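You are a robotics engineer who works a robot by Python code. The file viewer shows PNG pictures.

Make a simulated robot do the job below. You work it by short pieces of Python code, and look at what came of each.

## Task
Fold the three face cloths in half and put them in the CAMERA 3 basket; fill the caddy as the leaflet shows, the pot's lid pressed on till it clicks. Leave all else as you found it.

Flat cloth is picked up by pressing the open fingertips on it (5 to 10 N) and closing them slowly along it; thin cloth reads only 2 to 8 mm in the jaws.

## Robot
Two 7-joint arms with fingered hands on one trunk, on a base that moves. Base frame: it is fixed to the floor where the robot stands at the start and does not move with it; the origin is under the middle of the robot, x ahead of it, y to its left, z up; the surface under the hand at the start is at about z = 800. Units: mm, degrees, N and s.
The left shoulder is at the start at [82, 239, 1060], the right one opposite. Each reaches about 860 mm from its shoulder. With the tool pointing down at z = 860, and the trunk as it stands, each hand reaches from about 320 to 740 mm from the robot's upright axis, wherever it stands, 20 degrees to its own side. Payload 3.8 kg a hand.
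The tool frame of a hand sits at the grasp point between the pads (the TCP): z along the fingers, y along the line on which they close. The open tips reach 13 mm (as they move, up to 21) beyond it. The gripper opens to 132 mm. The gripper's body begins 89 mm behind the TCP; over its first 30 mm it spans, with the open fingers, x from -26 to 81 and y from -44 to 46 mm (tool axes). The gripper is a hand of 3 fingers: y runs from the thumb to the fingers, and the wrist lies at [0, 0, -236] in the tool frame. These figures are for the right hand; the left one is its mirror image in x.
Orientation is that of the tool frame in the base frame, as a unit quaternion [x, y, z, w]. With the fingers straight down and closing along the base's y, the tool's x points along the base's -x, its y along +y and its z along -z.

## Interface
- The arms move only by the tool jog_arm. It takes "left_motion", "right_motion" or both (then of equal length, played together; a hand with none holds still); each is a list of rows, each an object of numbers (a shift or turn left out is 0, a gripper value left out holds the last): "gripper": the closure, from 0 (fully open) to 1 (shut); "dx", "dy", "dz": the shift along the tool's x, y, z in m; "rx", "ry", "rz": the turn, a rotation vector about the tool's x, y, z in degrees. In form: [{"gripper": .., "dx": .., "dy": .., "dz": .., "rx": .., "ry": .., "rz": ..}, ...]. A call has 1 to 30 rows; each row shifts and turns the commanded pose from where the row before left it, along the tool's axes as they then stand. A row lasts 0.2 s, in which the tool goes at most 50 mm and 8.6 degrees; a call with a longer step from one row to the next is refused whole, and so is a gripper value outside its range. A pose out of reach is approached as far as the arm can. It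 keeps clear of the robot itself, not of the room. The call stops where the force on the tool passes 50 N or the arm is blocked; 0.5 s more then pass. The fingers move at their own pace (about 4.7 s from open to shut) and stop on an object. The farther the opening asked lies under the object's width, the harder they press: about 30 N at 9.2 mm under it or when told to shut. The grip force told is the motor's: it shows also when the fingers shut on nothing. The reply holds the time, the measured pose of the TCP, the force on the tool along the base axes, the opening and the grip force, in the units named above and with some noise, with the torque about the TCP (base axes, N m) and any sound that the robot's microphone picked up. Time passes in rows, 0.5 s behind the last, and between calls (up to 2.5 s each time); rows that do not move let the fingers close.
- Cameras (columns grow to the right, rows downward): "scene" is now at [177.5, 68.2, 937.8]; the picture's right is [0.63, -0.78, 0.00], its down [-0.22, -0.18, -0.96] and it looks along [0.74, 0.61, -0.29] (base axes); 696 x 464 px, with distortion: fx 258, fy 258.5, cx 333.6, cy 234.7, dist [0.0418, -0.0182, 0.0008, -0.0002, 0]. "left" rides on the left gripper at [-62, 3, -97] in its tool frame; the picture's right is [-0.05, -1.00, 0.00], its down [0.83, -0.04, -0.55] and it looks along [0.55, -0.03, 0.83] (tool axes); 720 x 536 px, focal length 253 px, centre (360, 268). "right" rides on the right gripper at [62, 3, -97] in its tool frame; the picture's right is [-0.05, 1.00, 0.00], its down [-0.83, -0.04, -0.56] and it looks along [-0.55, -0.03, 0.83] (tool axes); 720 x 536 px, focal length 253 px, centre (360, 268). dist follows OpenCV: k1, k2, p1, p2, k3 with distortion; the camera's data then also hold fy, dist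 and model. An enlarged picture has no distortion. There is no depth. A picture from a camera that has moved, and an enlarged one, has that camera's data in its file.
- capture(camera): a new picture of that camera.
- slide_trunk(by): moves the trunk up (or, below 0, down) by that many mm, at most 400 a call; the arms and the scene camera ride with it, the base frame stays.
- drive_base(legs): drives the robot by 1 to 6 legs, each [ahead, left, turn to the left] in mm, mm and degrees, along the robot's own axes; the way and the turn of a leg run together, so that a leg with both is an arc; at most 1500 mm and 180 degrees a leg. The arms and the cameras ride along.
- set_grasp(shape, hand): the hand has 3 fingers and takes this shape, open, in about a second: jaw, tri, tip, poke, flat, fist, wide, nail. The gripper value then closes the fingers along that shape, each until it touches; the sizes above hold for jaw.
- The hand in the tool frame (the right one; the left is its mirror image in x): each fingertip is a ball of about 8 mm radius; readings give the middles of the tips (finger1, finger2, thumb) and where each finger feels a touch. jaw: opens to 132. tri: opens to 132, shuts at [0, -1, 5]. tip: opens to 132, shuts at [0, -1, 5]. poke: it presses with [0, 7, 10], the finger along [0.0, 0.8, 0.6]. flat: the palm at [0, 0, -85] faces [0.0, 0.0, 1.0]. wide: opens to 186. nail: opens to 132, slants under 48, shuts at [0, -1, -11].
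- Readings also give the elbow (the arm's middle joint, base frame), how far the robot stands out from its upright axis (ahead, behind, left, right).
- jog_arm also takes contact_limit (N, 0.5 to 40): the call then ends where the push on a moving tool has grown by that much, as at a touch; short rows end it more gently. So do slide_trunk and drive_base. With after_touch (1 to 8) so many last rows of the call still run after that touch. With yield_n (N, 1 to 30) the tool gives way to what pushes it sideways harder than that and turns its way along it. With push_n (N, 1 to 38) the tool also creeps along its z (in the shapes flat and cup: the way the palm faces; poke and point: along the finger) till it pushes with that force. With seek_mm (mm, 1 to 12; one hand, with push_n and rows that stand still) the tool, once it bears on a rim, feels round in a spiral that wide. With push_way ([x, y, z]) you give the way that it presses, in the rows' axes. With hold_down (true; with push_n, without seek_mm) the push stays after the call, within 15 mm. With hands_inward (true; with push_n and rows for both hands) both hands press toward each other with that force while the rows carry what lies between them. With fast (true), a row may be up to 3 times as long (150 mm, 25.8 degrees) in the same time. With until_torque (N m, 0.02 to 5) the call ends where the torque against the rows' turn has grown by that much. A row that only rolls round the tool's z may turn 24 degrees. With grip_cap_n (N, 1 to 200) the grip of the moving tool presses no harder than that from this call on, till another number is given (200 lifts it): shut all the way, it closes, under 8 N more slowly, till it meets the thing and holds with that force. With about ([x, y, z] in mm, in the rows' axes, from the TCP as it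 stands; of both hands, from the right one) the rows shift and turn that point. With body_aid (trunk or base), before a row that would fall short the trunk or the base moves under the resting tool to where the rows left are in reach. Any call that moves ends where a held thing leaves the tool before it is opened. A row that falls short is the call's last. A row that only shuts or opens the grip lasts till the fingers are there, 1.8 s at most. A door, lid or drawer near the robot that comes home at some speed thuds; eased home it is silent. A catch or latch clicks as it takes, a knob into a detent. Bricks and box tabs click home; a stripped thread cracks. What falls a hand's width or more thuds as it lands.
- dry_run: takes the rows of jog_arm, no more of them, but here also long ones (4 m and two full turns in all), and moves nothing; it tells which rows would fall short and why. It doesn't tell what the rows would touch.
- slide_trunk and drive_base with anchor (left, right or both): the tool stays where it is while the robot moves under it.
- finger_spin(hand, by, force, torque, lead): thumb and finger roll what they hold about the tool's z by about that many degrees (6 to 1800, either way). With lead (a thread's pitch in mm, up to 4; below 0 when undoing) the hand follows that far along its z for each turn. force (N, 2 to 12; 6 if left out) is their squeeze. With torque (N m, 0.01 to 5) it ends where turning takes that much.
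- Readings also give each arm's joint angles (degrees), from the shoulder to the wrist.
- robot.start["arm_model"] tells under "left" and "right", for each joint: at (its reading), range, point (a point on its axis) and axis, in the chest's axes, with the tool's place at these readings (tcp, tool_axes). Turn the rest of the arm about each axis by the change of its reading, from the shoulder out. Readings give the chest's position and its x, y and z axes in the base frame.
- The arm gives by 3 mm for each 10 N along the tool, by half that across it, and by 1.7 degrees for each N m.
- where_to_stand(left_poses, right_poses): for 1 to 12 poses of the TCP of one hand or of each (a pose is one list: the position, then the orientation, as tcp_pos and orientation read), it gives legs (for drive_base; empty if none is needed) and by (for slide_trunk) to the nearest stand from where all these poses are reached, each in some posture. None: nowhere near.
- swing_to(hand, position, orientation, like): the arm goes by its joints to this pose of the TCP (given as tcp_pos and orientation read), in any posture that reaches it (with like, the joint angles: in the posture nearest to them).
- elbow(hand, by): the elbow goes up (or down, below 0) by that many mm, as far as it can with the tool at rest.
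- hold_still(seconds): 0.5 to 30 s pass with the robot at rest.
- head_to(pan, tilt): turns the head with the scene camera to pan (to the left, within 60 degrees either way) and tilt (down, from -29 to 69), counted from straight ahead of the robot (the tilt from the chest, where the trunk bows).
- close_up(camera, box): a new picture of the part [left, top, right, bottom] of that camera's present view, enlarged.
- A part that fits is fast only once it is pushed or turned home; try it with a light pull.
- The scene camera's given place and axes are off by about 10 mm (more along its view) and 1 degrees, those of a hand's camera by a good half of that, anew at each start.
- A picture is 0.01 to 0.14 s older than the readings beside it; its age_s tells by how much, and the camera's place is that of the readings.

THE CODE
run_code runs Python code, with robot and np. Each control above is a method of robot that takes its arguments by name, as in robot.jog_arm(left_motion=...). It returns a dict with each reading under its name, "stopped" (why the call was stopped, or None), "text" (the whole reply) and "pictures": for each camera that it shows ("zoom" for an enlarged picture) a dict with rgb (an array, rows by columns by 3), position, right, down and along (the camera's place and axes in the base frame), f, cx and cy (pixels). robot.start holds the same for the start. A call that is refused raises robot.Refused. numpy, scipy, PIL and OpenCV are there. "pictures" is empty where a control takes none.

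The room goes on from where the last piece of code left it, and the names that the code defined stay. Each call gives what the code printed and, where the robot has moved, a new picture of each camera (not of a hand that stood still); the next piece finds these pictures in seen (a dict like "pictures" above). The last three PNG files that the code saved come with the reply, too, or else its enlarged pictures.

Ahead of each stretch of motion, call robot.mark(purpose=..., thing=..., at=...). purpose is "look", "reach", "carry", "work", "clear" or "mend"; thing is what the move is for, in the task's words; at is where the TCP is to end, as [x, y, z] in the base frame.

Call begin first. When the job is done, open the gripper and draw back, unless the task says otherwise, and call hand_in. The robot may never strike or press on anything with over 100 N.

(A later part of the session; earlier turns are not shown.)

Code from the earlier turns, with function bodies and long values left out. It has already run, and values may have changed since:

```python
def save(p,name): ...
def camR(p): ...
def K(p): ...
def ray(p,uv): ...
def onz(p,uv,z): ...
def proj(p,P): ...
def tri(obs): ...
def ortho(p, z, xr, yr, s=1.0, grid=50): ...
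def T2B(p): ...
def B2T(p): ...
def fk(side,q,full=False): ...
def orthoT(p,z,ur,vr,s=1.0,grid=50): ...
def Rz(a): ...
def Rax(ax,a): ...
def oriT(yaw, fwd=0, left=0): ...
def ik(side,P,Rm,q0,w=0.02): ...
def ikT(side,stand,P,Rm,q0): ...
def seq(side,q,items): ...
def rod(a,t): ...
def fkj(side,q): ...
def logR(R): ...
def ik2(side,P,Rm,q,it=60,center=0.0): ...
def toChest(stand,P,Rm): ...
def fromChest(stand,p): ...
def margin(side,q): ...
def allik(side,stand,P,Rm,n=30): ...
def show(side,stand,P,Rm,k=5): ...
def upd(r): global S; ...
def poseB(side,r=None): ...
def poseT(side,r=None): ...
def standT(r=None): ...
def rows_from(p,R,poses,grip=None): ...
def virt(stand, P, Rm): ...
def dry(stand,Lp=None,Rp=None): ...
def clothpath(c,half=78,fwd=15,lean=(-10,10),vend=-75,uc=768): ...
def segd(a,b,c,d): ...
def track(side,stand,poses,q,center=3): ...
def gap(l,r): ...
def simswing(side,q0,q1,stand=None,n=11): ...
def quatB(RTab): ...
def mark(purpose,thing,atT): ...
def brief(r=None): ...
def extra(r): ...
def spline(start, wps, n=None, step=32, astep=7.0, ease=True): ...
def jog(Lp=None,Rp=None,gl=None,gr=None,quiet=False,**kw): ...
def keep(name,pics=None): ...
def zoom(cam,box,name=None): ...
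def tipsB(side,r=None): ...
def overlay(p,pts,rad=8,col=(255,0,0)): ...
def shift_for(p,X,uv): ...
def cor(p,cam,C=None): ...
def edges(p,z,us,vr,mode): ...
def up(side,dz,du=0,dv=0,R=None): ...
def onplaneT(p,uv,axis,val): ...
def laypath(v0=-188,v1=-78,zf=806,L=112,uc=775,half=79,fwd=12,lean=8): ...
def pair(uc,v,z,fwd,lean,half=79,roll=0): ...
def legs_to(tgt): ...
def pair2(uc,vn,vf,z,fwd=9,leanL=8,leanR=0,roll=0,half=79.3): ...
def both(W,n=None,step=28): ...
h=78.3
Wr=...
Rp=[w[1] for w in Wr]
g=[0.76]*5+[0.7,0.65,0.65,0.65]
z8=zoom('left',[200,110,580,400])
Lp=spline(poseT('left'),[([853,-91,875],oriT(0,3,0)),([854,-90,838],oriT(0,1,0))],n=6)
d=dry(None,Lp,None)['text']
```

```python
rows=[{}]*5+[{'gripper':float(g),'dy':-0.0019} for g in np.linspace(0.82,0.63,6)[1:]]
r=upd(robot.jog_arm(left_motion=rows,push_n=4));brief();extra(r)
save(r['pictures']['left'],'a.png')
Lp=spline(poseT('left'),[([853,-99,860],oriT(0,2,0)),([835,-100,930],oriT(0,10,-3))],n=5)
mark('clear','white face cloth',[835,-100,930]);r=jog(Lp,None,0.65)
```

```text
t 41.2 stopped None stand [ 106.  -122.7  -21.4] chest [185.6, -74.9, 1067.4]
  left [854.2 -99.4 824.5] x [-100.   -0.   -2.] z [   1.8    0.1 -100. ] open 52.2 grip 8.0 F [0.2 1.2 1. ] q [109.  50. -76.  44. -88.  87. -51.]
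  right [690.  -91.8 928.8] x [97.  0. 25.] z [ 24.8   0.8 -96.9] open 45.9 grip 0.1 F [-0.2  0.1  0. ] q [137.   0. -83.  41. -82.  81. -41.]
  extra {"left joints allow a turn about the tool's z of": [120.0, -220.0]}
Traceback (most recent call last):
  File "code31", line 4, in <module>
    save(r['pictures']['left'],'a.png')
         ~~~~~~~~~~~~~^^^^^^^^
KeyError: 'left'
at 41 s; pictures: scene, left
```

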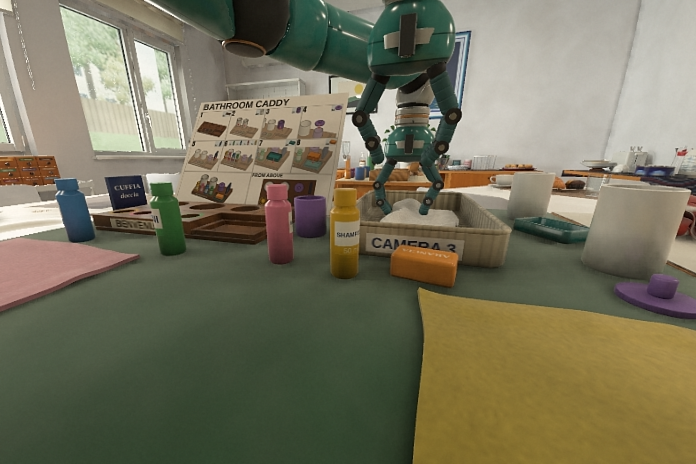

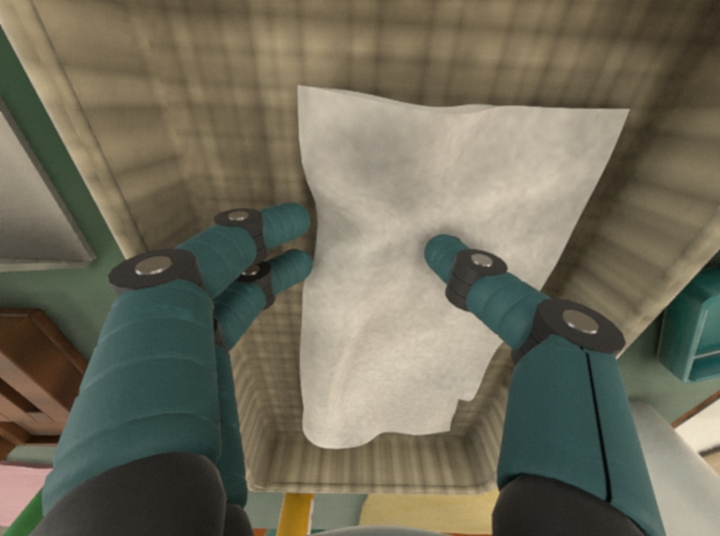

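```python
Lp=spline(poseT('left'),[([852,-100,860],oriT(0,2,0)),([825,-112,935],oriT(0,6,0))],n=5)
Rp=spline(poseT('right'),[([655,-112,938],oriT(180,9,0))],n=5)
mark('clear','white face cloth',[825,-112,935]);r=jog(Lp,Rp,0.65,0.65)
def cap(cam): return robot.capture(camera=cam)['pictures'][cam]
P9=keep('p9',{c:cap(c) for c in ('left','right','scene')})
z9=zoom('left',[180,60,580,360]);
orthoT(cor(z9,'left'),815,(620,970),(-240,0),2.4).save('a.png')
zoom('scene',[350,170,510,260],'b.png')
```

```text
t 42.3 stopped stopped in row 3 (left hand): the held thing left the tool; the commanded pose is now the measured one stand [ 106.  -122.7  -21.4] chest [185.9, -75.0, 1067.4]
  left [ 848.1 -102.3  882.1] x [-100.   -0.   -6.] z [  5.5   0.2 -99.8] open 44.7 grip 0.0 F [0.2 0.2 0.2] q [113.  54. -75.  51. -88.  91. -47.]
  right [ 673.1 -102.7  933.9] x [98.  0. 20.] z [ 20.1   0.3 -98. ] open 45.9 grip 0.1 F [-0.1 -0.2  0.1] q [137.   4. -83.  47. -80.  83. -39.]
  extra {"left joints allow a turn about the tool's z of": [120.0, -220.0], "right joints allow a turn about the tool's z of": [210.0, -130.0], 'stopped in row 3 (left hand)': 'the held thing left the tool; the commanded pose is now the measured one'}
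at 42 s; pictures: scene, right, left, a.png, b.png
```

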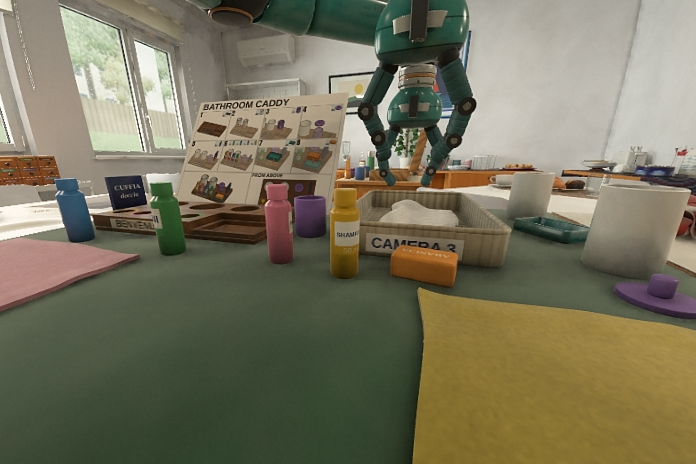

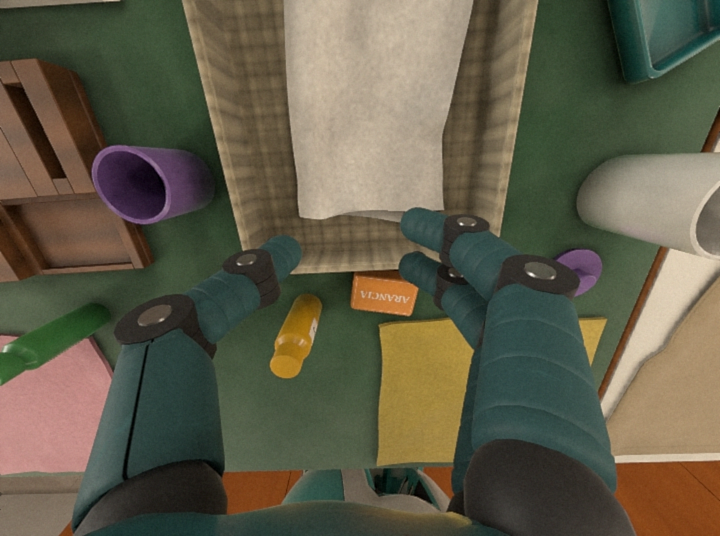

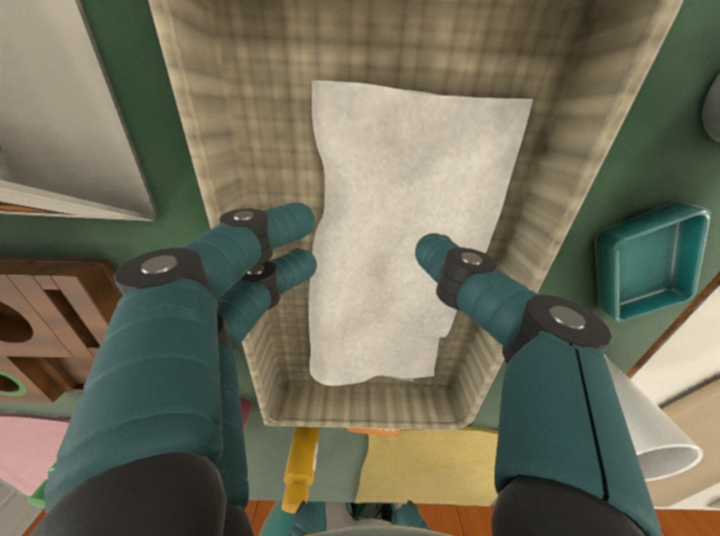

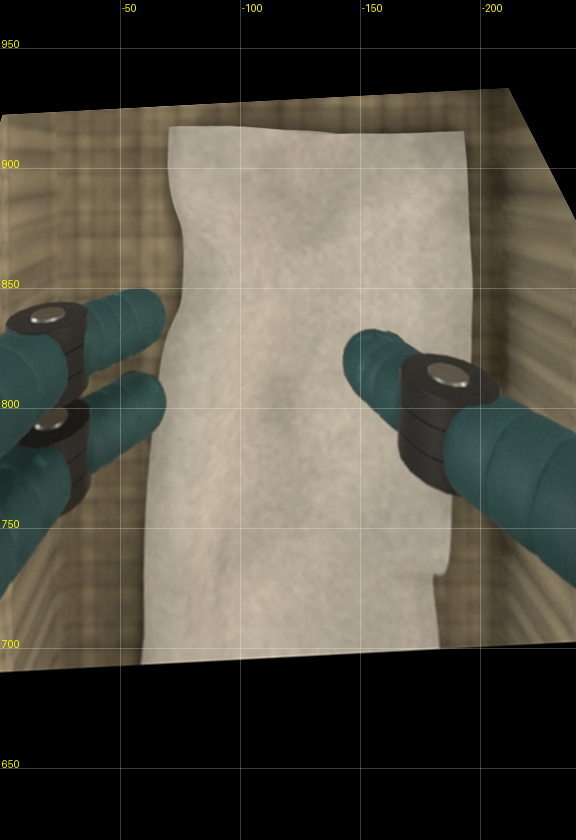

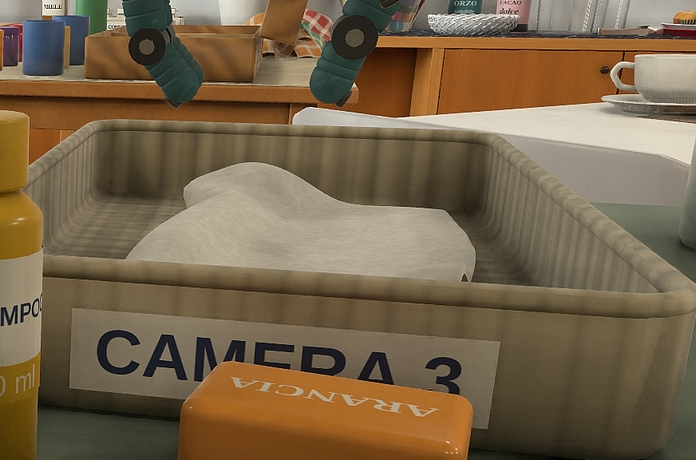

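```python
HALF=88
def hover(uc,v,z,half=HALF): return pair2(uc,v,v,z,0,0,0,half=half)
W=[pair2(700,-150,-150,935,6,0,half=HALF),hover(424+91,-249+12,895)]
Lp,Rp=both(W,step=36)
d=dry(None,Lp,Rp)['text'];print(len(Lp),d[:300])
if 'every row' in d:
    mark('reach','yellow face cloth',[336,-244,897]);r=jog(Lp,Rp,0.72,0.72)
    if not r['stopped']:
        P10=keep('p10',{c:cap(c) for c in ('left','right','scene')})
        r=upd(robot.drive_base(legs=legs_to((15,-134.7,-21.4))));brief();extra(r)
```

```text
10 every row is in reach
left fingertips at the last pose, as now bent (base frame): [[648.0, 31.0, 890.0], [625.0, 22.0, 889.0], [659.0, -31.0, 891.0]]
right fingertips at the last pose, as now bent (base frame): [[504.0, -85.0, 893.0], [482.0, -94.0, 893.0], [470.0, -31.0, 894.0]]
t 44.7 stopped None stand [ 106.  -122.7  -21.4] chest [185.6, -74.9, 1067.3]
  left [ 602.1 -236.6  895.1] x [-100.   -0.   -0.] z [   0.3    0.4 -100. ] open 36.3 grip 0.1 F [0.  0.3 0.2] q [117.  52. -73.  99. -83.  92.   5.]
  right [ 426.1 -231.8  897.7] x [100.  -0.   0.] z [   0.4    0.1 -100. ] open 37.2 grip 0.1 F [-0.2 -0.2  0. ] q [131.  42. -81. 122. -76.  80.  -4.]
  extra {"left joints allow a turn about the tool's z of": [170.0, -170.0], "right joints allow a turn about the tool's z of": [200.0, -170.0]}
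t 46.3 stopped None stand [  13.  -131.1  -21.4] chest [105.4, -118.6, 1067.2]
  left [ 511.9 -248.4  894.9] x [-100.   -0.   -0.] z [   0.1    0.4 -100. ] open 36.3 grip 0.1 F [ 0.1  0.1 -0.2] q [116.  52. -73.  99. -82.  92.   5.]
  right [ 335.5 -243.6  897.7] x [100.  -0.  -0.] z [  -0.2    0.  -100. ] open 37.2 grip 0.1 F [-0.2  0.2  0. ] q [131.  42. -81. 121. -75.  81.  -5.]
at 46 s; pictures: scene, right, left
```

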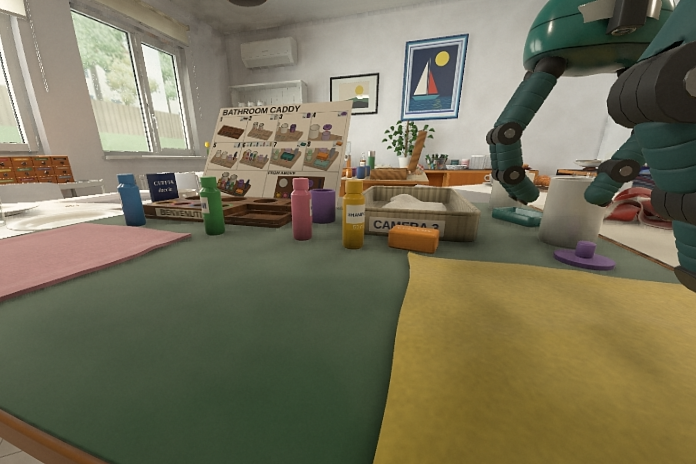

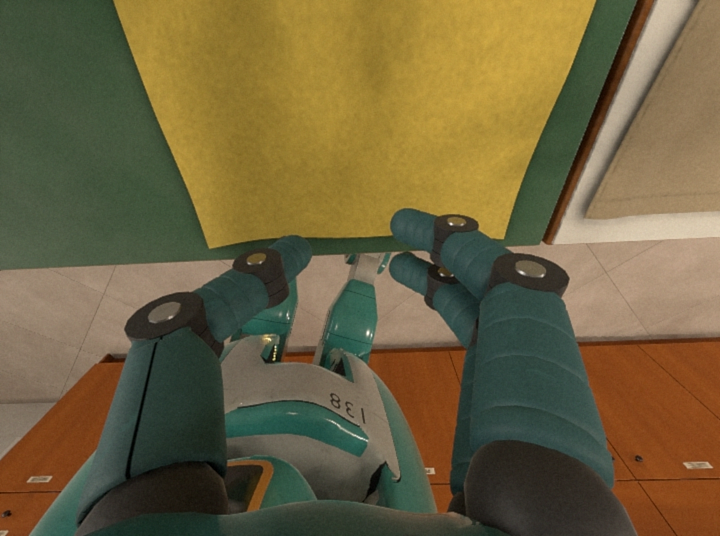

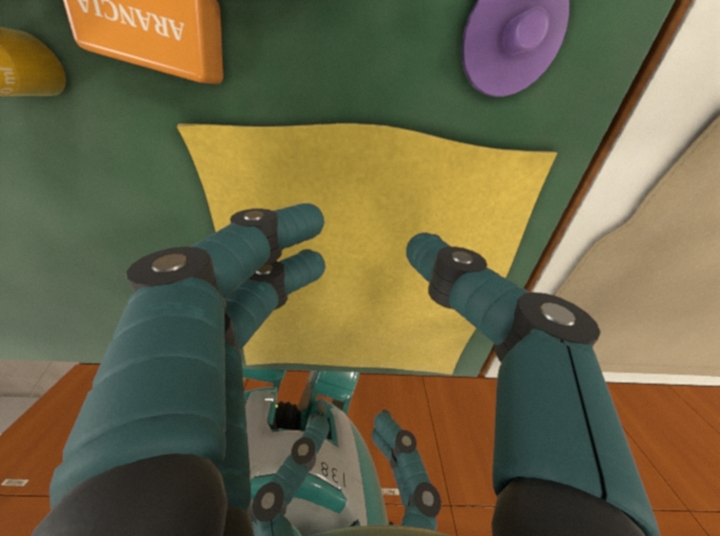

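```python
P11=keep('p11')
l=cor(P11['left'],'left');rr=cor(P11['right'],'right')
print('L',B2T(onz(l,[(177,125),(557,152),(453,374)],805)))
print('R',B2T(onz(rr,[(209,248),(504,239)],808)))
print('right');edges(rr,808,[310,336,380,420,450],(-400,-90),0)
print('left');edges(l,805,[310,336,480,512,530,545],(-400,-90),0)
print('left10');edges(cor(P10['left'],'left'),805,[310,336,380,420,480,512,545],(-400,-90),0)
print('right10');edges(cor(P10['right'],'right'),808,[310,336,380,420,480,512,545],(-400,-90),0)
orthoT(rr,808,(250,600),(-420,-80),1.6).save('a.png')
orthoT(l,805,(250,600),(-420,-80),1.6).save('b.png')
orthoT(cor(P10['right'],'right'),808,(250,600),(-420,-80),1.6).save('c.png')
```

```text
L [[ 549.6 -123.9  805. ]
 [ 547.3 -379.7  805. ]
 [ 292.  -373.9  805. ]]
R [[ 296.7 -115.3  808. ]
 [ 291.3 -364.7  808. ]]
right
310 [(-400.0, '-'), (-397.0, '+'), (-396.0, '-'), (-365.0, '+'), (-334.0, '-'), (-332.0, '+'), (-314.0, '-'), (-312.5, '+'), (-310.5, '-'), (-307.5, '+'), (-307.0, '-'), (-270.0, '+'), (-115.5, '-')]
336 [(-397.5, '+'), (-397.0, '-'), (-366.0, '+'), (-117.0, '-')]
380 [(-371.5, '+'), (-118.0, '-')]
420 [(-376.5, '+'), (-119.5, '-')]
450 []
left
310 [(-373.5, '+'), (-119.0, '-')]
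336 [(-374.0, '+'), (-126.5, '-')]
480 [(-383.0, '+'), (-310.5, '-'), (-295.5, '+'), (-215.5, '-'), (-142.0, '+'), (-128.5, '-')]
512 [(-381.0, '+'), (-128.5, '-')]
530 [(-380.5, '+'), (-126.5, '-')]
545 [(-381.0, '+'), (-123.5, '-')]
left10
310 [(-373.5, '+'), (-119.5, '-')]
336 [(-374.0, '+'), (-121.0, '-')]
380 [(-379.0, '+'), (-122.0, '-')]
420 [(-384.0, '+'), (-123.5, '-')]
480 [(-349.5, '+'), (-153.5, '-')]
512 [(-322.5, '+'), (-318.5, '-'), (-306.5, '+'), (-185.5, '-')]
545 [(-380.5, '+'), (-348.5, '-'), (-335.5, '+'), (-327.0, '-'), (-280.5, '+'), (-203.5, '-'), (-180.0, '+'), (-167.5, '-'), (-97.5, '+'), (-95.5, '-'), (-94.0, '+')]
right10
310 [(-298.5, '+'), (-121.5, '-')]
336 [(-276.5, '+'), (-160.5, '-')]
380 [(-400.0, '-'), (-396.0, '+'), (-395.5, '-'), (-370.5, '+'), (-346.5, '-'), (-278.5, '+'), (-189.5, '-'), (-149.5, '+'), (-138.5, '-'), (-130.0, '+'), (-118.0, '-')]
420 [(-400.0, '-'), (-396.5, '+'), (-396.0, '-'), (-375.5, '+'), (-119.5, '-')]
480 [(-375.0, '+'), (-124.5, '-')]
512 [(-373.5, '+'), (-124.5, '-')]
545 []
at 46 s; pictures: a.png, b.png, c.png
```

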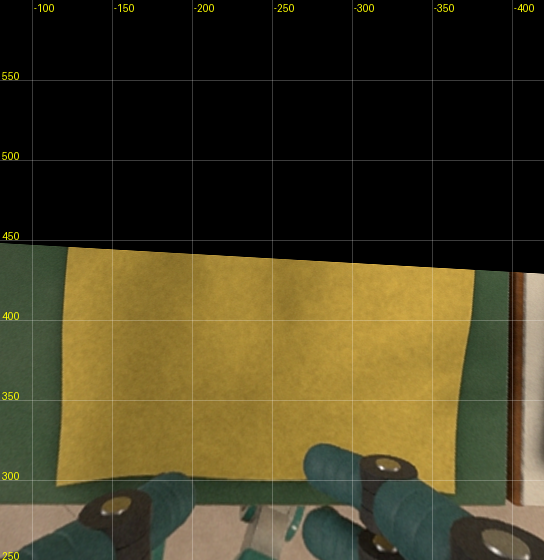

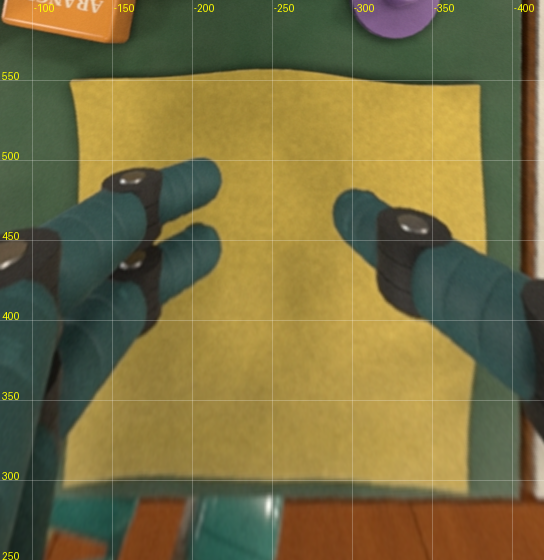

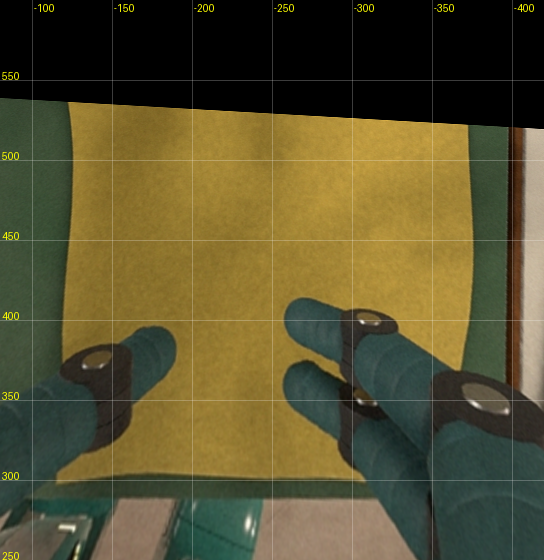

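```python
def pinch(name,PL,PR,yaw,g0=0.72):
    Lp=spline(poseT('left'),[([PL[0],PL[1],850],oriT(yaw)),([PL[0],PL[1],820.5],oriT(yaw))],n=5)
    Rp=spline(poseT('right'),[([PR[0],PR[1],853],oriT(180+yaw)),([PR[0],PR[1],823.5],oriT(180+yaw))],n=5)
    mark('reach',name,[PR[0],PR[1],819]);r=jog(Lp,Rp,g0,g0)
    if r['stopped']: return r
    mark('work',name,[PR[0],PR[1],819])
    r=upd(robot.jog_arm(left_motion=[{}]*4,right_motion=[{}]*4,push_n=7));brief()
    if min(r['left_ft_force'][2],r['right_ft_force'][2])<4.5:
        r=upd(robot.jog_arm(left_motion=[{}]*4,right_motion=[{}]*4,push_n=7));brief()
    rows=[{'gripper':float(g)} for g in np.linspace(g0,1,8)[1:]]
    r=upd(robot.jog_arm(left_motion=rows,right_motion=rows,push_n=7));brief();extra(r);return r
r=pinch('yellow face cloth',(509,-257.3),(334,-248.5),-1)
```

```text
t 47.7 stopped None stand [  12.6 -131.1  -21.4] chest [104.9, -118.9, 1067.2]
  left [ 508.3 -257.3  820.3] x [-100.    2.   -0.] z [   0.1    0.4 -100. ] open 36.3 grip 0.0 F [0.1 0.2 0.4] q [110.  49. -76.  99. -90.  86.   5.]
  right [ 334.1 -248.7  823.5] x [100.  -1.  -0.] z [  -0.2   -0.2 -100. ] open 37.2 grip 0.1 F [-0.2 -0.2  0.1] q [124.  40. -88. 123. -87.  76.  -1.]
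  extra {"left joints allow a turn about the tool's z of": [170.0, -160.0], "right joints allow a turn about the tool's z of": [170.0, -170.0]}
t 48.8 stopped None stand [  12.6 -131.1  -21.4] chest [104.3, -118.9, 1067.5]
  left [ 508.2 -257.4  816.7] x [-100.    2.   -0.] z [   0.2    0.2 -100. ] open 37.2 grip 0.0 F [0.5 0.5 6.8] q [110.  49. -76.  99. -90.  86.   5.]
  right [ 333.8 -248.2  820. ] x [100.  -1.   0.] z [   0.2   -0.2 -100. ] open 37.8 grip 0.1 F [-0.4 -0.7  6.3] q [123.  39. -88. 123. -87.  76.  -1.]
t 52.9 stopped None stand [  12.6 -131.1  -21.4] chest [104.4, -119.0, 1067.4]
  left [ 507.7 -257.   814.2] x [-100.    2.   -1.] z [   0.6   -0.1 -100. ] open 8.4 grip 29.7 F [0.1 1.4 7.2] q [110.  49. -77.  99. -90.  86.   5.]
  right [ 333.9 -248.3  817.5] x [100.  -1.   0.] z [   0.2   -0.2 -100. ] open 8.7 grip 29.5 F [ 0.2 -2.   5.9] q [123.  39. -88. 123. -88.  76.  -1.]
  extra {'left_mean force': [-0.01, 0.81, 6.5], 'right_mean force': [0.43, -0.62, 6.45], "left joints allow a turn about the tool's z of": [170.0, -160.0], "right joints allow a turn about the tool's z of": [170.0, -170.0]}
at 53 s; pictures: scene, right, left
```

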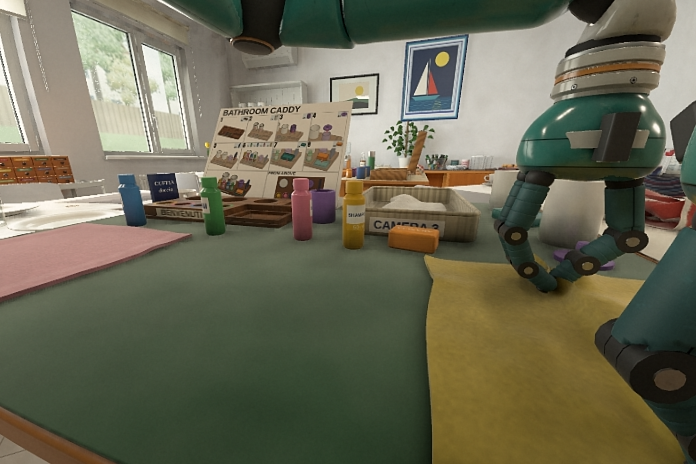

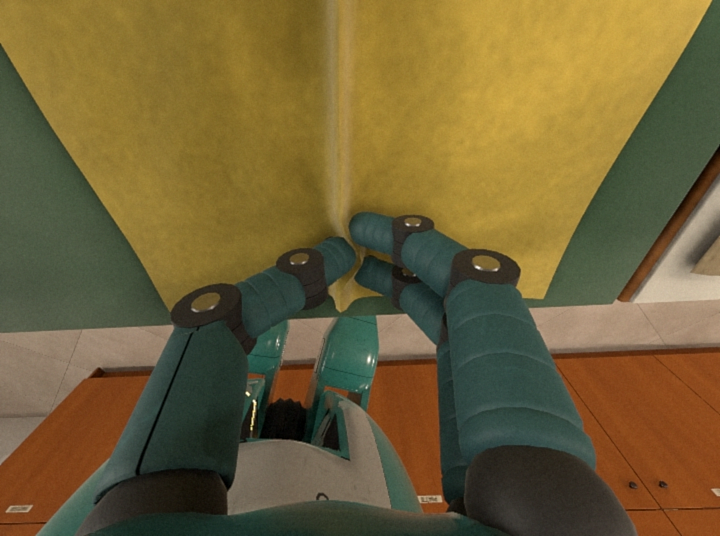

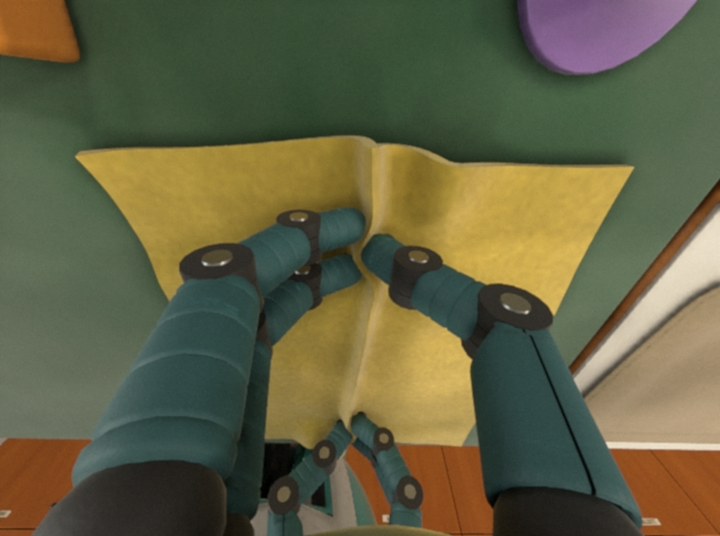

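```python
Lp=spline(poseT('left'),[([507.5,-257,840],oriT(-1)),([507.5,-250,1000],oriT(-0.5))],n=10)
Rp=spline(poseT('right'),[([334.3,-248.3,843],oriT(179)),([334.5,-243,1003],oriT(179.5))],n=10)
d=dry(None,Lp,Rp)['text'];print(d[:200])
mark('work','yellow face cloth',[334.5,-243,1003]);r=jog(Lp,Rp)
P12=keep('p12',{c:cap(c) for c in ('left','right','scene')})
save(P12['scene'],'a.png');save(P12['left'],'b.png');save(P12['right'],'c.png')
if not r['stopped'] and r['left_opening']>5 and r['right_opening']>5:
    mark('carry','yellow face cloth',[444,-238,1003])
    r=upd(robot.drive_base(legs=legs_to((122,-127,-21.4))));brief();extra(r)
```

```text
every row is in reach
left fingertips at the last pose, as now bent (base frame): [[574.0, -36.0, 994.0], [551.0, -45.0, 994.0], [568.0, -55.0, 996.0]]
right fingertips at the last pose, as now bent (
t 55.5 stopped None stand [  12.6 -131.1  -21.4] chest [105.3, -118.9, 1066.6]
  left [ 508.8 -250.3  997.4] x [-100.    1.    1.] z [  -0.6   -0.1 -100. ] open 8.1 grip 30.3 F [-1.2  0.4 -0.3] q [125.  52. -67.  93. -75. 103.   2.]
  right [ 334.5 -243.8 1001.3] x [100.  -1.   0.] z [   0.2   -0.2 -100. ] open 8.4 grip 29.6 F [ 1.1 -0.2 -0.1] q [139.  45. -72. 115. -63.  91.  -8.]
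  extra {"left joints allow a turn about the tool's z of": [170.0, -190.0], "right joints allow a turn about the tool's z of": [200.0, -170.0]}
t 57.6 stopped None stand [ 125.9 -131.4  -21.3] chest [207.4, -75.6, 1066.4]
  left [ 619.9 -247.1  996.3] x [-100.    1.    1.] z [  -0.9   -0.2 -100. ] open 8.1 grip 30.4 F [-1.6  0.1 -0.1] q [125.  52. -67.  93. -75. 103.   2.]
  right [ 445.4 -240.3 1000.8] x [100.  -1.   0.] z [   0.2   -0.2 -100. ] open 8.4 grip 29.4 F [ 1.3 -0.1  0.1] q [139.  45. -72. 115. -63.  91.  -8.]
at 58 s; pictures: scene, right, left, a.png, b.png, c.png
```

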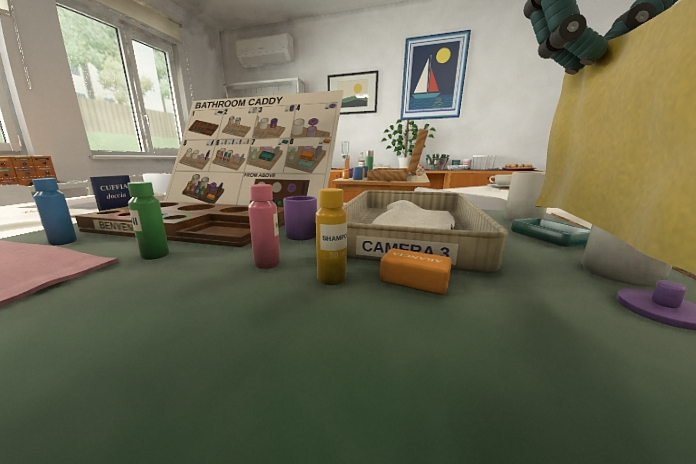

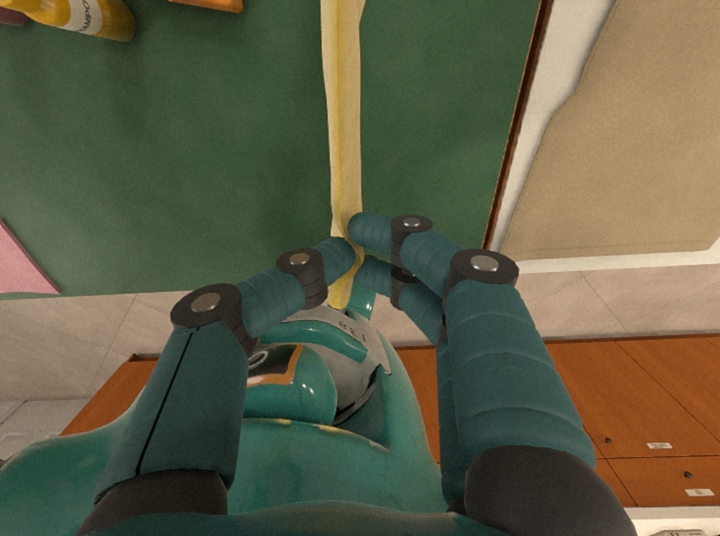

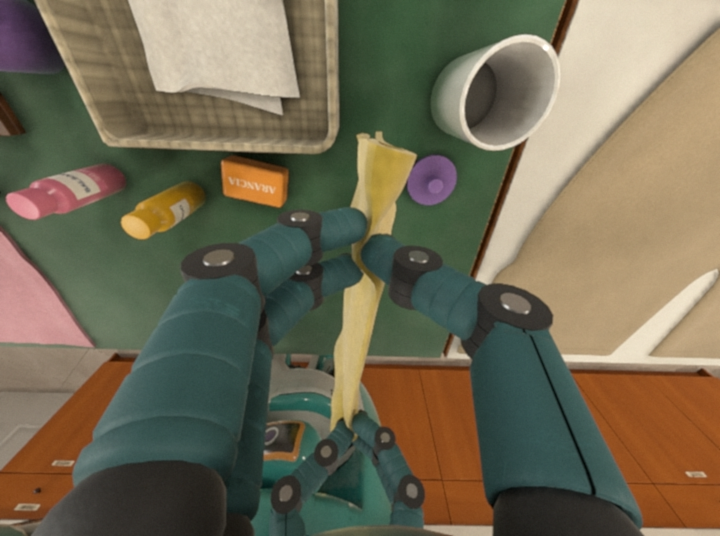

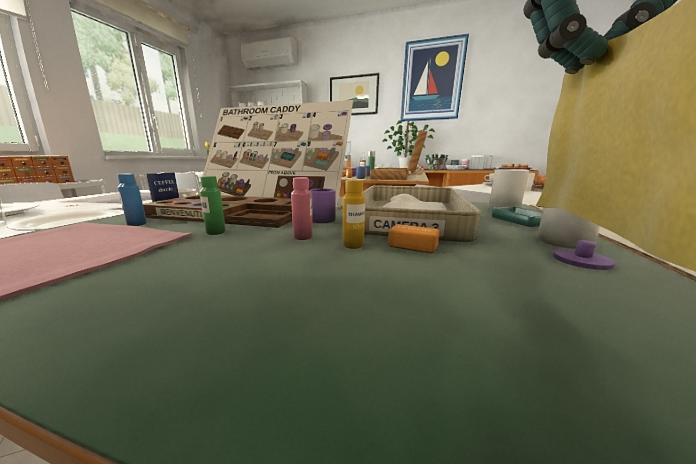

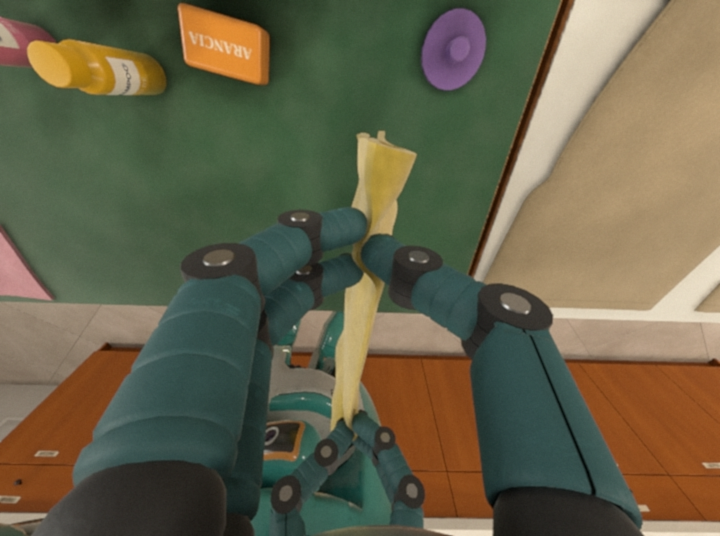

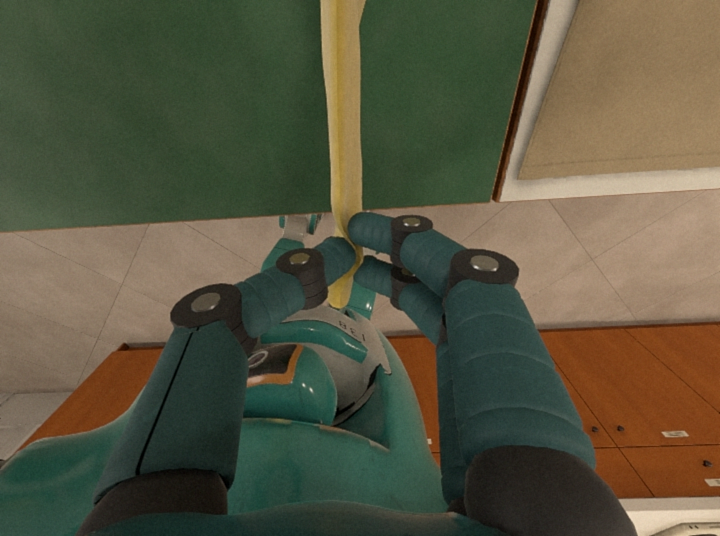

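```python
P13=keep('p13')
def laywps(zadd,fwd,h=86.6,uc=789,vend=-82):
    Wa=[pair2(670,-250,-248,985,fwd*.5,4,half=h),pair2(uc-12,-254,-250,958,fwd,9,half=h),pair2(uc,-252,-249,936,fwd,9,half=h)]
    Wb=[pair2(uc,v,v,z,fwd,8,half=h) for v,z in ((-222,917),(-185,893+zadd*.3),(-150,873+zadd*.6),(-120,860+zadd*.8),(-98,852+zadd),(vend,848+zadd))]
    return Wa,Wb
for fwd in (9,11,13,15):
    Wa,Wb=laywps(0,fwd);d=dry(None,[w[0] for w in Wa+Wb],[w[1] for w in Wa+Wb])['text'];print(fwd,d[:120].replace('\n',' '))
    if 'every row' in d: break
if 'every row' in d:
    fwd+=1;Wa,Wb=laywps(0,fwd)
    Lp,Rp=both(Wa+Wb,n=27)
    mark('carry','yellow face cloth',Wb[-1][1][0]);r=jog(Lp,Rp)
```

```text
9 every row is in reach left fingertips at the last pose, as now bent (base frame): [[854.0, 253.0, 847.0], [832.0, 244.0,
t 65.0 stopped None stand [ 126.3 -131.4  -21.3] chest [207.2, -76.0, 1066.3]
  left [874.6 -82.1 849.3] x [-98.  -3. -18.] z [ 18.3 -14.  -97.3] open 8.1 grip 29.7 F [-1.2  0.2  0.5] q [103.  66. -68.  68. -91.  77. -42.]
  right [701.7 -76.8 850.8] x [99.  0. 17.] z [ 17.1   0.3 -98.5] open 8.4 grip 30.6 F [ 0.5 -0.2  0.2] q [131. -11. -82.  26. -85.  80. -47.]
  extra {"left joints allow a turn about the tool's z of": [120.0, -210.0], "right joints allow a turn about the tool's z of": [220.0, -120.0]}
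at 65 s; pictures: scene, right, left
```

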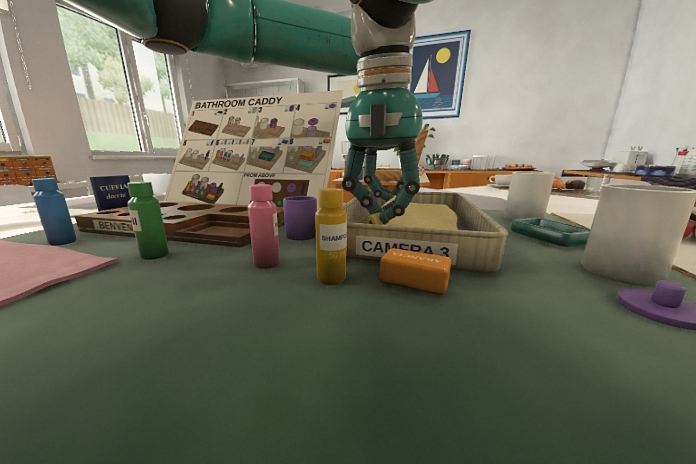

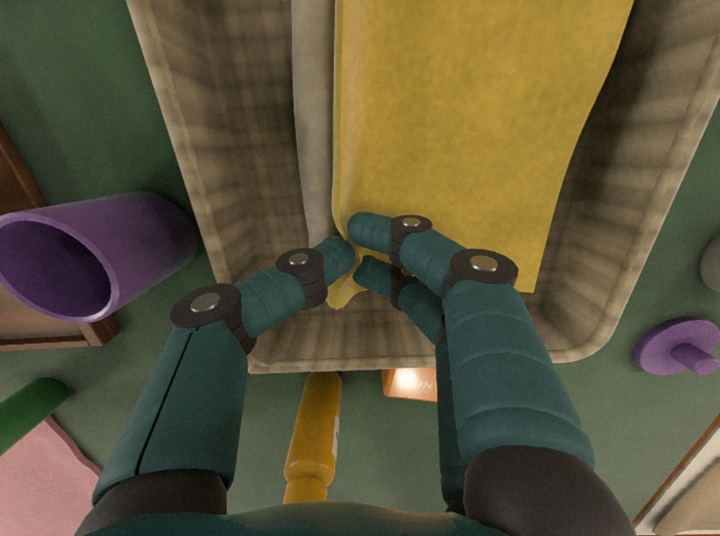

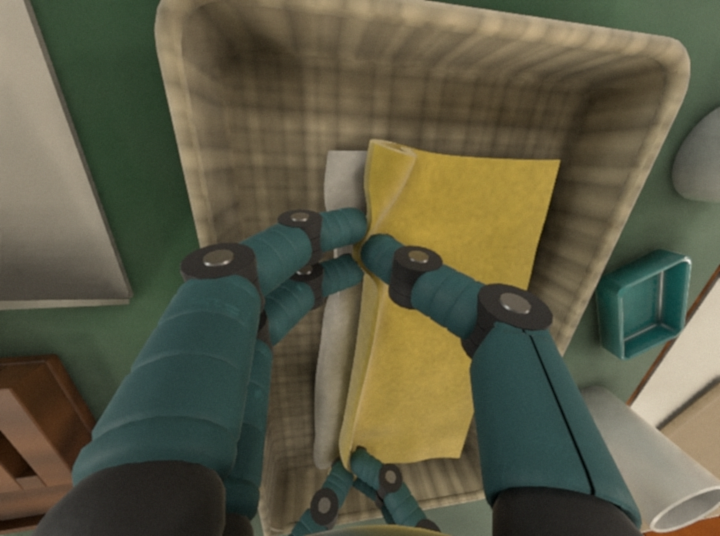

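```python
def release(name,z0,v0=-82,fwd=10,h=86.6,uc=789):
    seqs=[(0,3,1,0),(0,7,2,0),(0,11,4,0),(0,14,8,1),(-1,16,16,2),(-4,14,34,3),(-10,6,58,3),(-18,-6,78,2),(-24,-14,88,2)]
    Wr=[pair2(uc+a,v0+b,v0+b,z0+c,fwd+e+2,8,half=h) for a,b,c,e in seqs]
    Lp=[w[0] for w in Wr];Rp=[w[1] for w in Wr]
    d=dry(None,Lp,Rp)['text'];print(d[:200])
    if 'every row' in d:
        mark('clear',name,Wr[-1][1][0]);return jog(Lp,Rp,0.72,0.72)
r=release('yellow face cloth',848)
if r:
    z9=zoom('left',[170,70,590,420]);orthoT(cor(z9,'left'),825,(620,970),(-240,0),2.4).save('a.png');zoom('scene',[340,170,510,270],'b.png')
```

```text
every row is in reach
left fingertips at the last pose, as now bent (base frame): [[838.0, 232.0, 935.0], [816.0, 222.0, 929.0], [832.0, 213.0, 936.0]]
right fingertips at the last pose, as now bent (
t 67.3 stopped None stand [ 126.2 -131.4  -21.3] chest [206.9, -75.8, 1066.3]
  left [851.9 -96.4 935.8] x [-97.  -3. -24.] z [ 23.8 -12.9 -96.3] open 37.8 grip 0.1 F [-0.   0.8  0.5] q [111.  70. -68.  77. -91.  84. -35.]
  right [677.9 -91.2 938.8] x [97. -0. 25.] z [ 25.   -0.5 -96.8] open 38.4 grip 0.0 F [-0.   0.2  0. ] q [138.   4. -80.  53. -85.  83. -32.]
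  extra {"left joints allow a turn about the tool's z of": [130.0, -200.0], "right joints allow a turn about the tool's z of": [200.0, -140.0]}
at 67 s; pictures: scene, right, left, a.png, b.png
```

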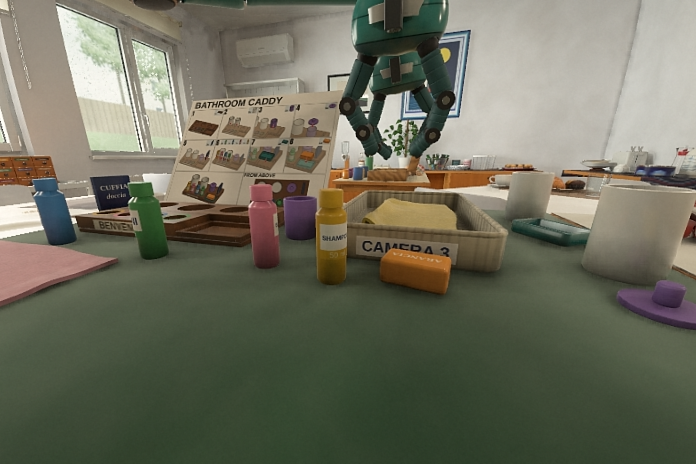

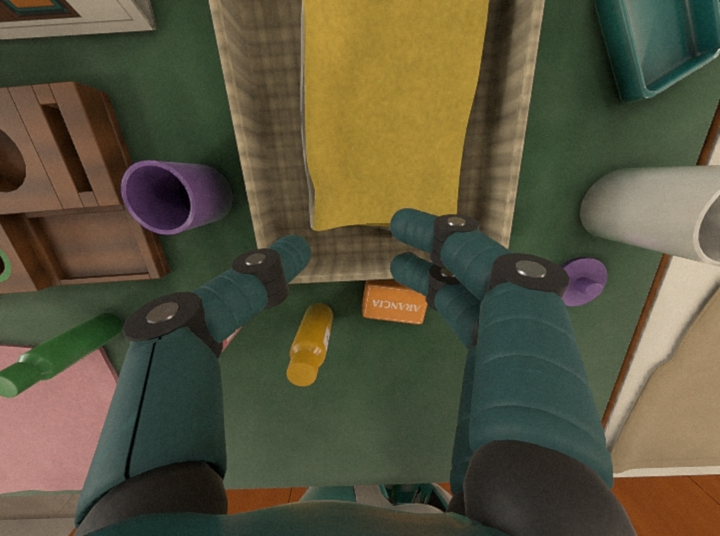

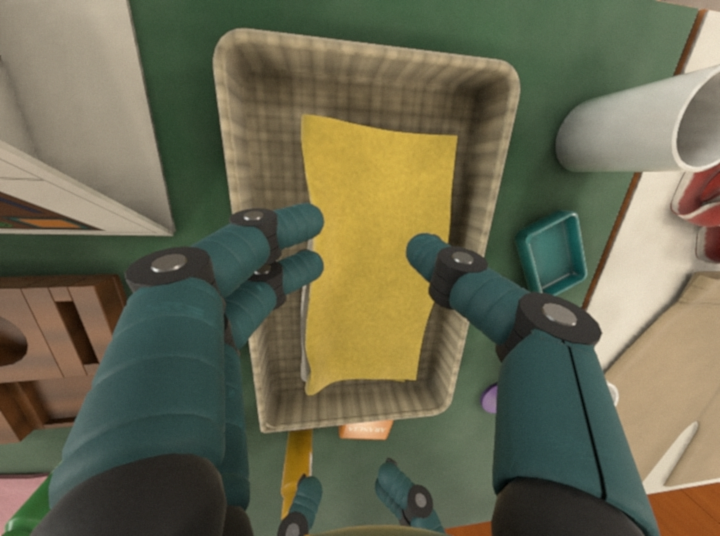

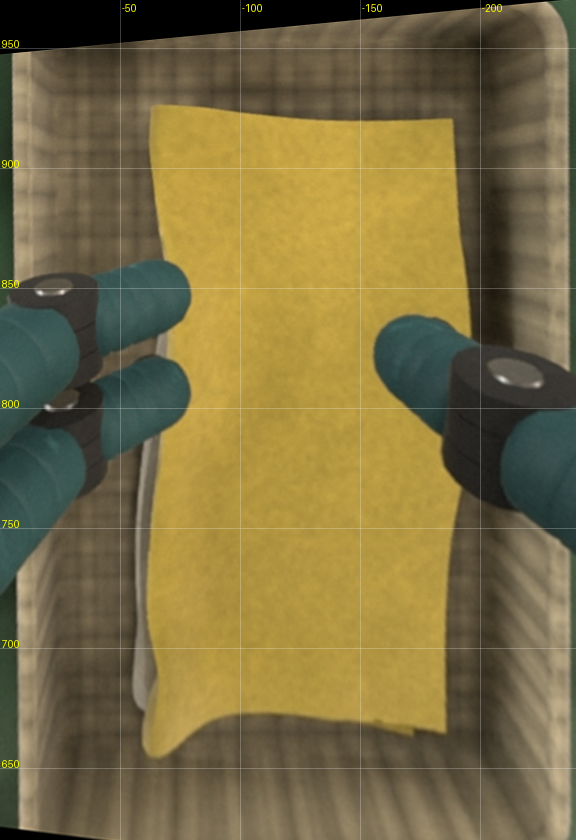

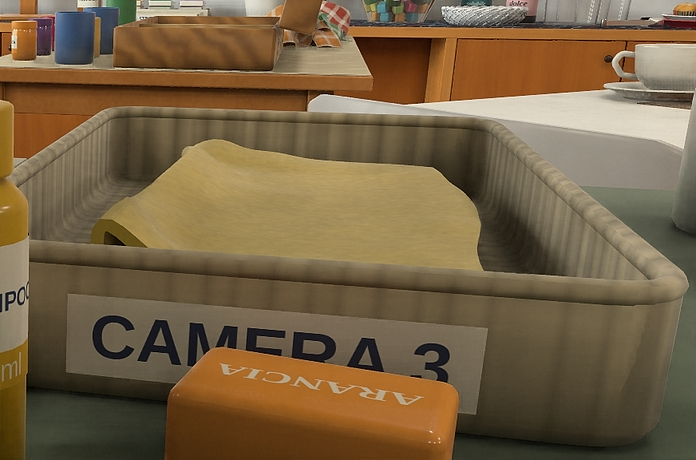

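```python
P14=keep('p14')
W=[hover(126.2+421,-131.4+45,935,half=87)]
Lp,Rp=both(W,step=38)
d=dry(None,Lp,Rp)['text'];print(len(Lp),d[:200])
if 'every row' in d:
    mark('reach','pink face cloth',[337,333,937]);r=jog(Lp,Rp,0.72,0.72)
    if not r['stopped']:
        P15=keep('p15',{c:cap(c) for c in ('left','right','scene')})
        r=upd(robot.drive_base(legs=legs_to((3,283,-21.4))));brief();extra(r)
```

```text
7 every row is in reach
left fingertips at the last pose, as now bent (base frame): [[624.0, 179.0, 931.0], [601.0, 171.0, 931.0], [633.0, 124.0, 932.0]]
right fingertips at the last pose, as now bent (
t 69.2 stopped None stand [ 126.3 -131.4  -21.3] chest [207.6, -75.8, 1065.0]
  left [634.5 -85.8 935.3] x [-100.   -0.    1.] z [  -0.6    0.1 -100. ] open 37.8 grip 0.0 F [ 0.2  0.  -0.2] q [113.  81. -68. 115. -75.  95.  -6.]
  right [460.4 -81.3 937.7] x [100.   0.   0.] z [   0.    0. -100.] open 38.4 grip 0.1 F [-0.4 -0.3  0.3] q [139.  15. -74.  96. -72.  87.  -0.]
  extra {"left joints allow a turn about the tool's z of": [160.0, -180.0], "right joints allow a turn about the tool's z of": [190.0, -170.0]}
t 73.0 stopped None stand [-10.6 292.  -21.2] chest [-72.1, 267.9, 1065.1]
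  left [499.  339.8 936.2] x [-100.   -1.    1.] z [  -0.6    0.1 -100. ] open 37.8 grip 0.0 F [ 0.1  0.2 -0.1] q [113.  81. -67. 115. -75.  95.  -6.]
  right [324.5 343.2 937.9] x [100.   1.   0.] z [   0.    0. -100.] open 38.4 grip 0.0 F [-0.6  0.1  0.2] q [139.  15. -74.  96. -72.  87.  -0.]
at 73 s; pictures: scene, right, left
```

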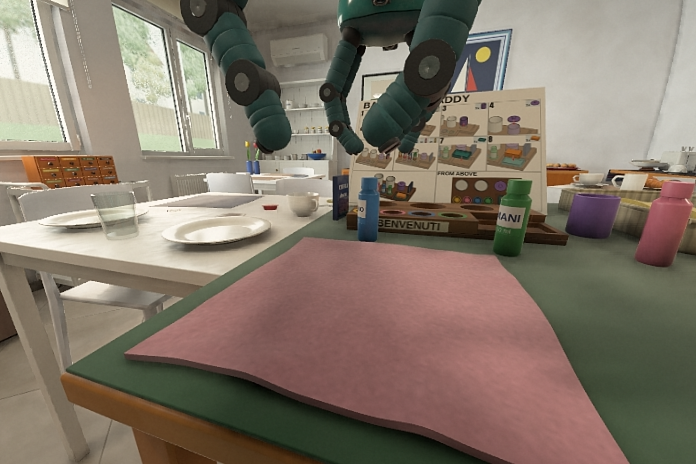

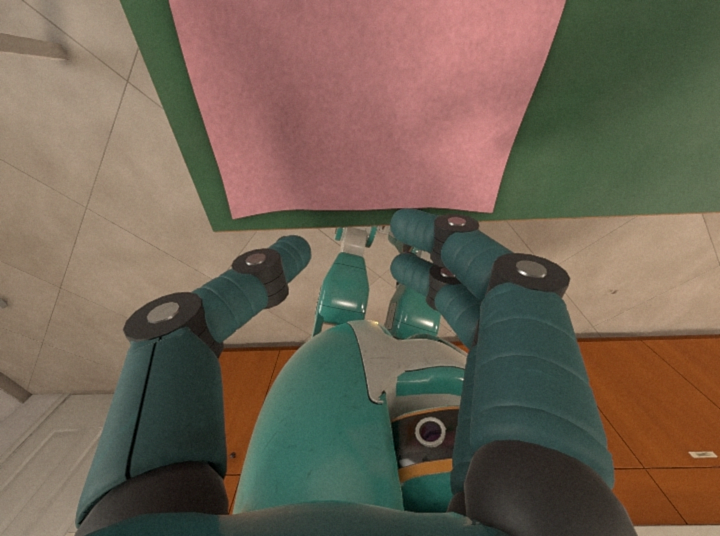

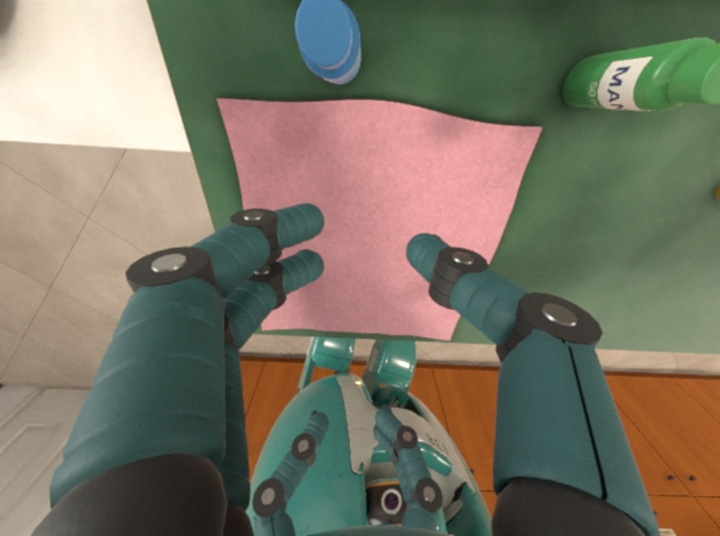

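```python
P16=keep('p16')
l=cor(P16['left'],'left');rr=cor(P16['right'],'right')
print('L',B2T(onz(l,[(217,98),(543,127),(450,340),(261,329)],805)))
print('R',B2T(onz(rr,[(232,219),(493,212)],808)))
print('right');edges(rr,808,[310,336,380,420],(170,490),0)
print('left');edges(l,805,[310,336,480,512,530,545],(170,490),0)
Z16a=zoom('scene',[320,160,480,260],'a.png');Z16b=zoom('scene',[440,160,640,270],'b.png');Z16c=zoom('scene',[440,95,560,210],'c.png')
```

```text
L [[551.  453.8 805. ]
 [546.9 198.8 805. ]
 [292.4 207.5 805. ]
 [298.2 460.6 805. ]]
R [[293.4 465.3 808. ]
 [289.5 215.2 808. ]]
right
310 [(214.5, '+'), (465.0, '-'), (488.0, '+')]
336 [(213.5, '+'), (463.0, '-'), (488.0, '+')]
380 [(208.0, '+'), (462.0, '-'), (488.0, '+')]
420 [(203.0, '+'), (460.5, '-'), (488.5, '+')]
left
310 [(205.5, '+'), (460.0, '-')]
336 [(205.0, '+'), (441.5, '-')]
480 [(195.5, '+'), (451.5, '-'), (484.5, '+')]
512 [(198.0, '+'), (451.5, '-'), (484.5, '+')]
530 [(198.0, '+'), (453.0, '-'), (485.0, '+')]
545 [(198.0, '+'), (455.0, '-'), (484.5, '+')]
at 73 s; pictures: a.png, b.png, c.png
```

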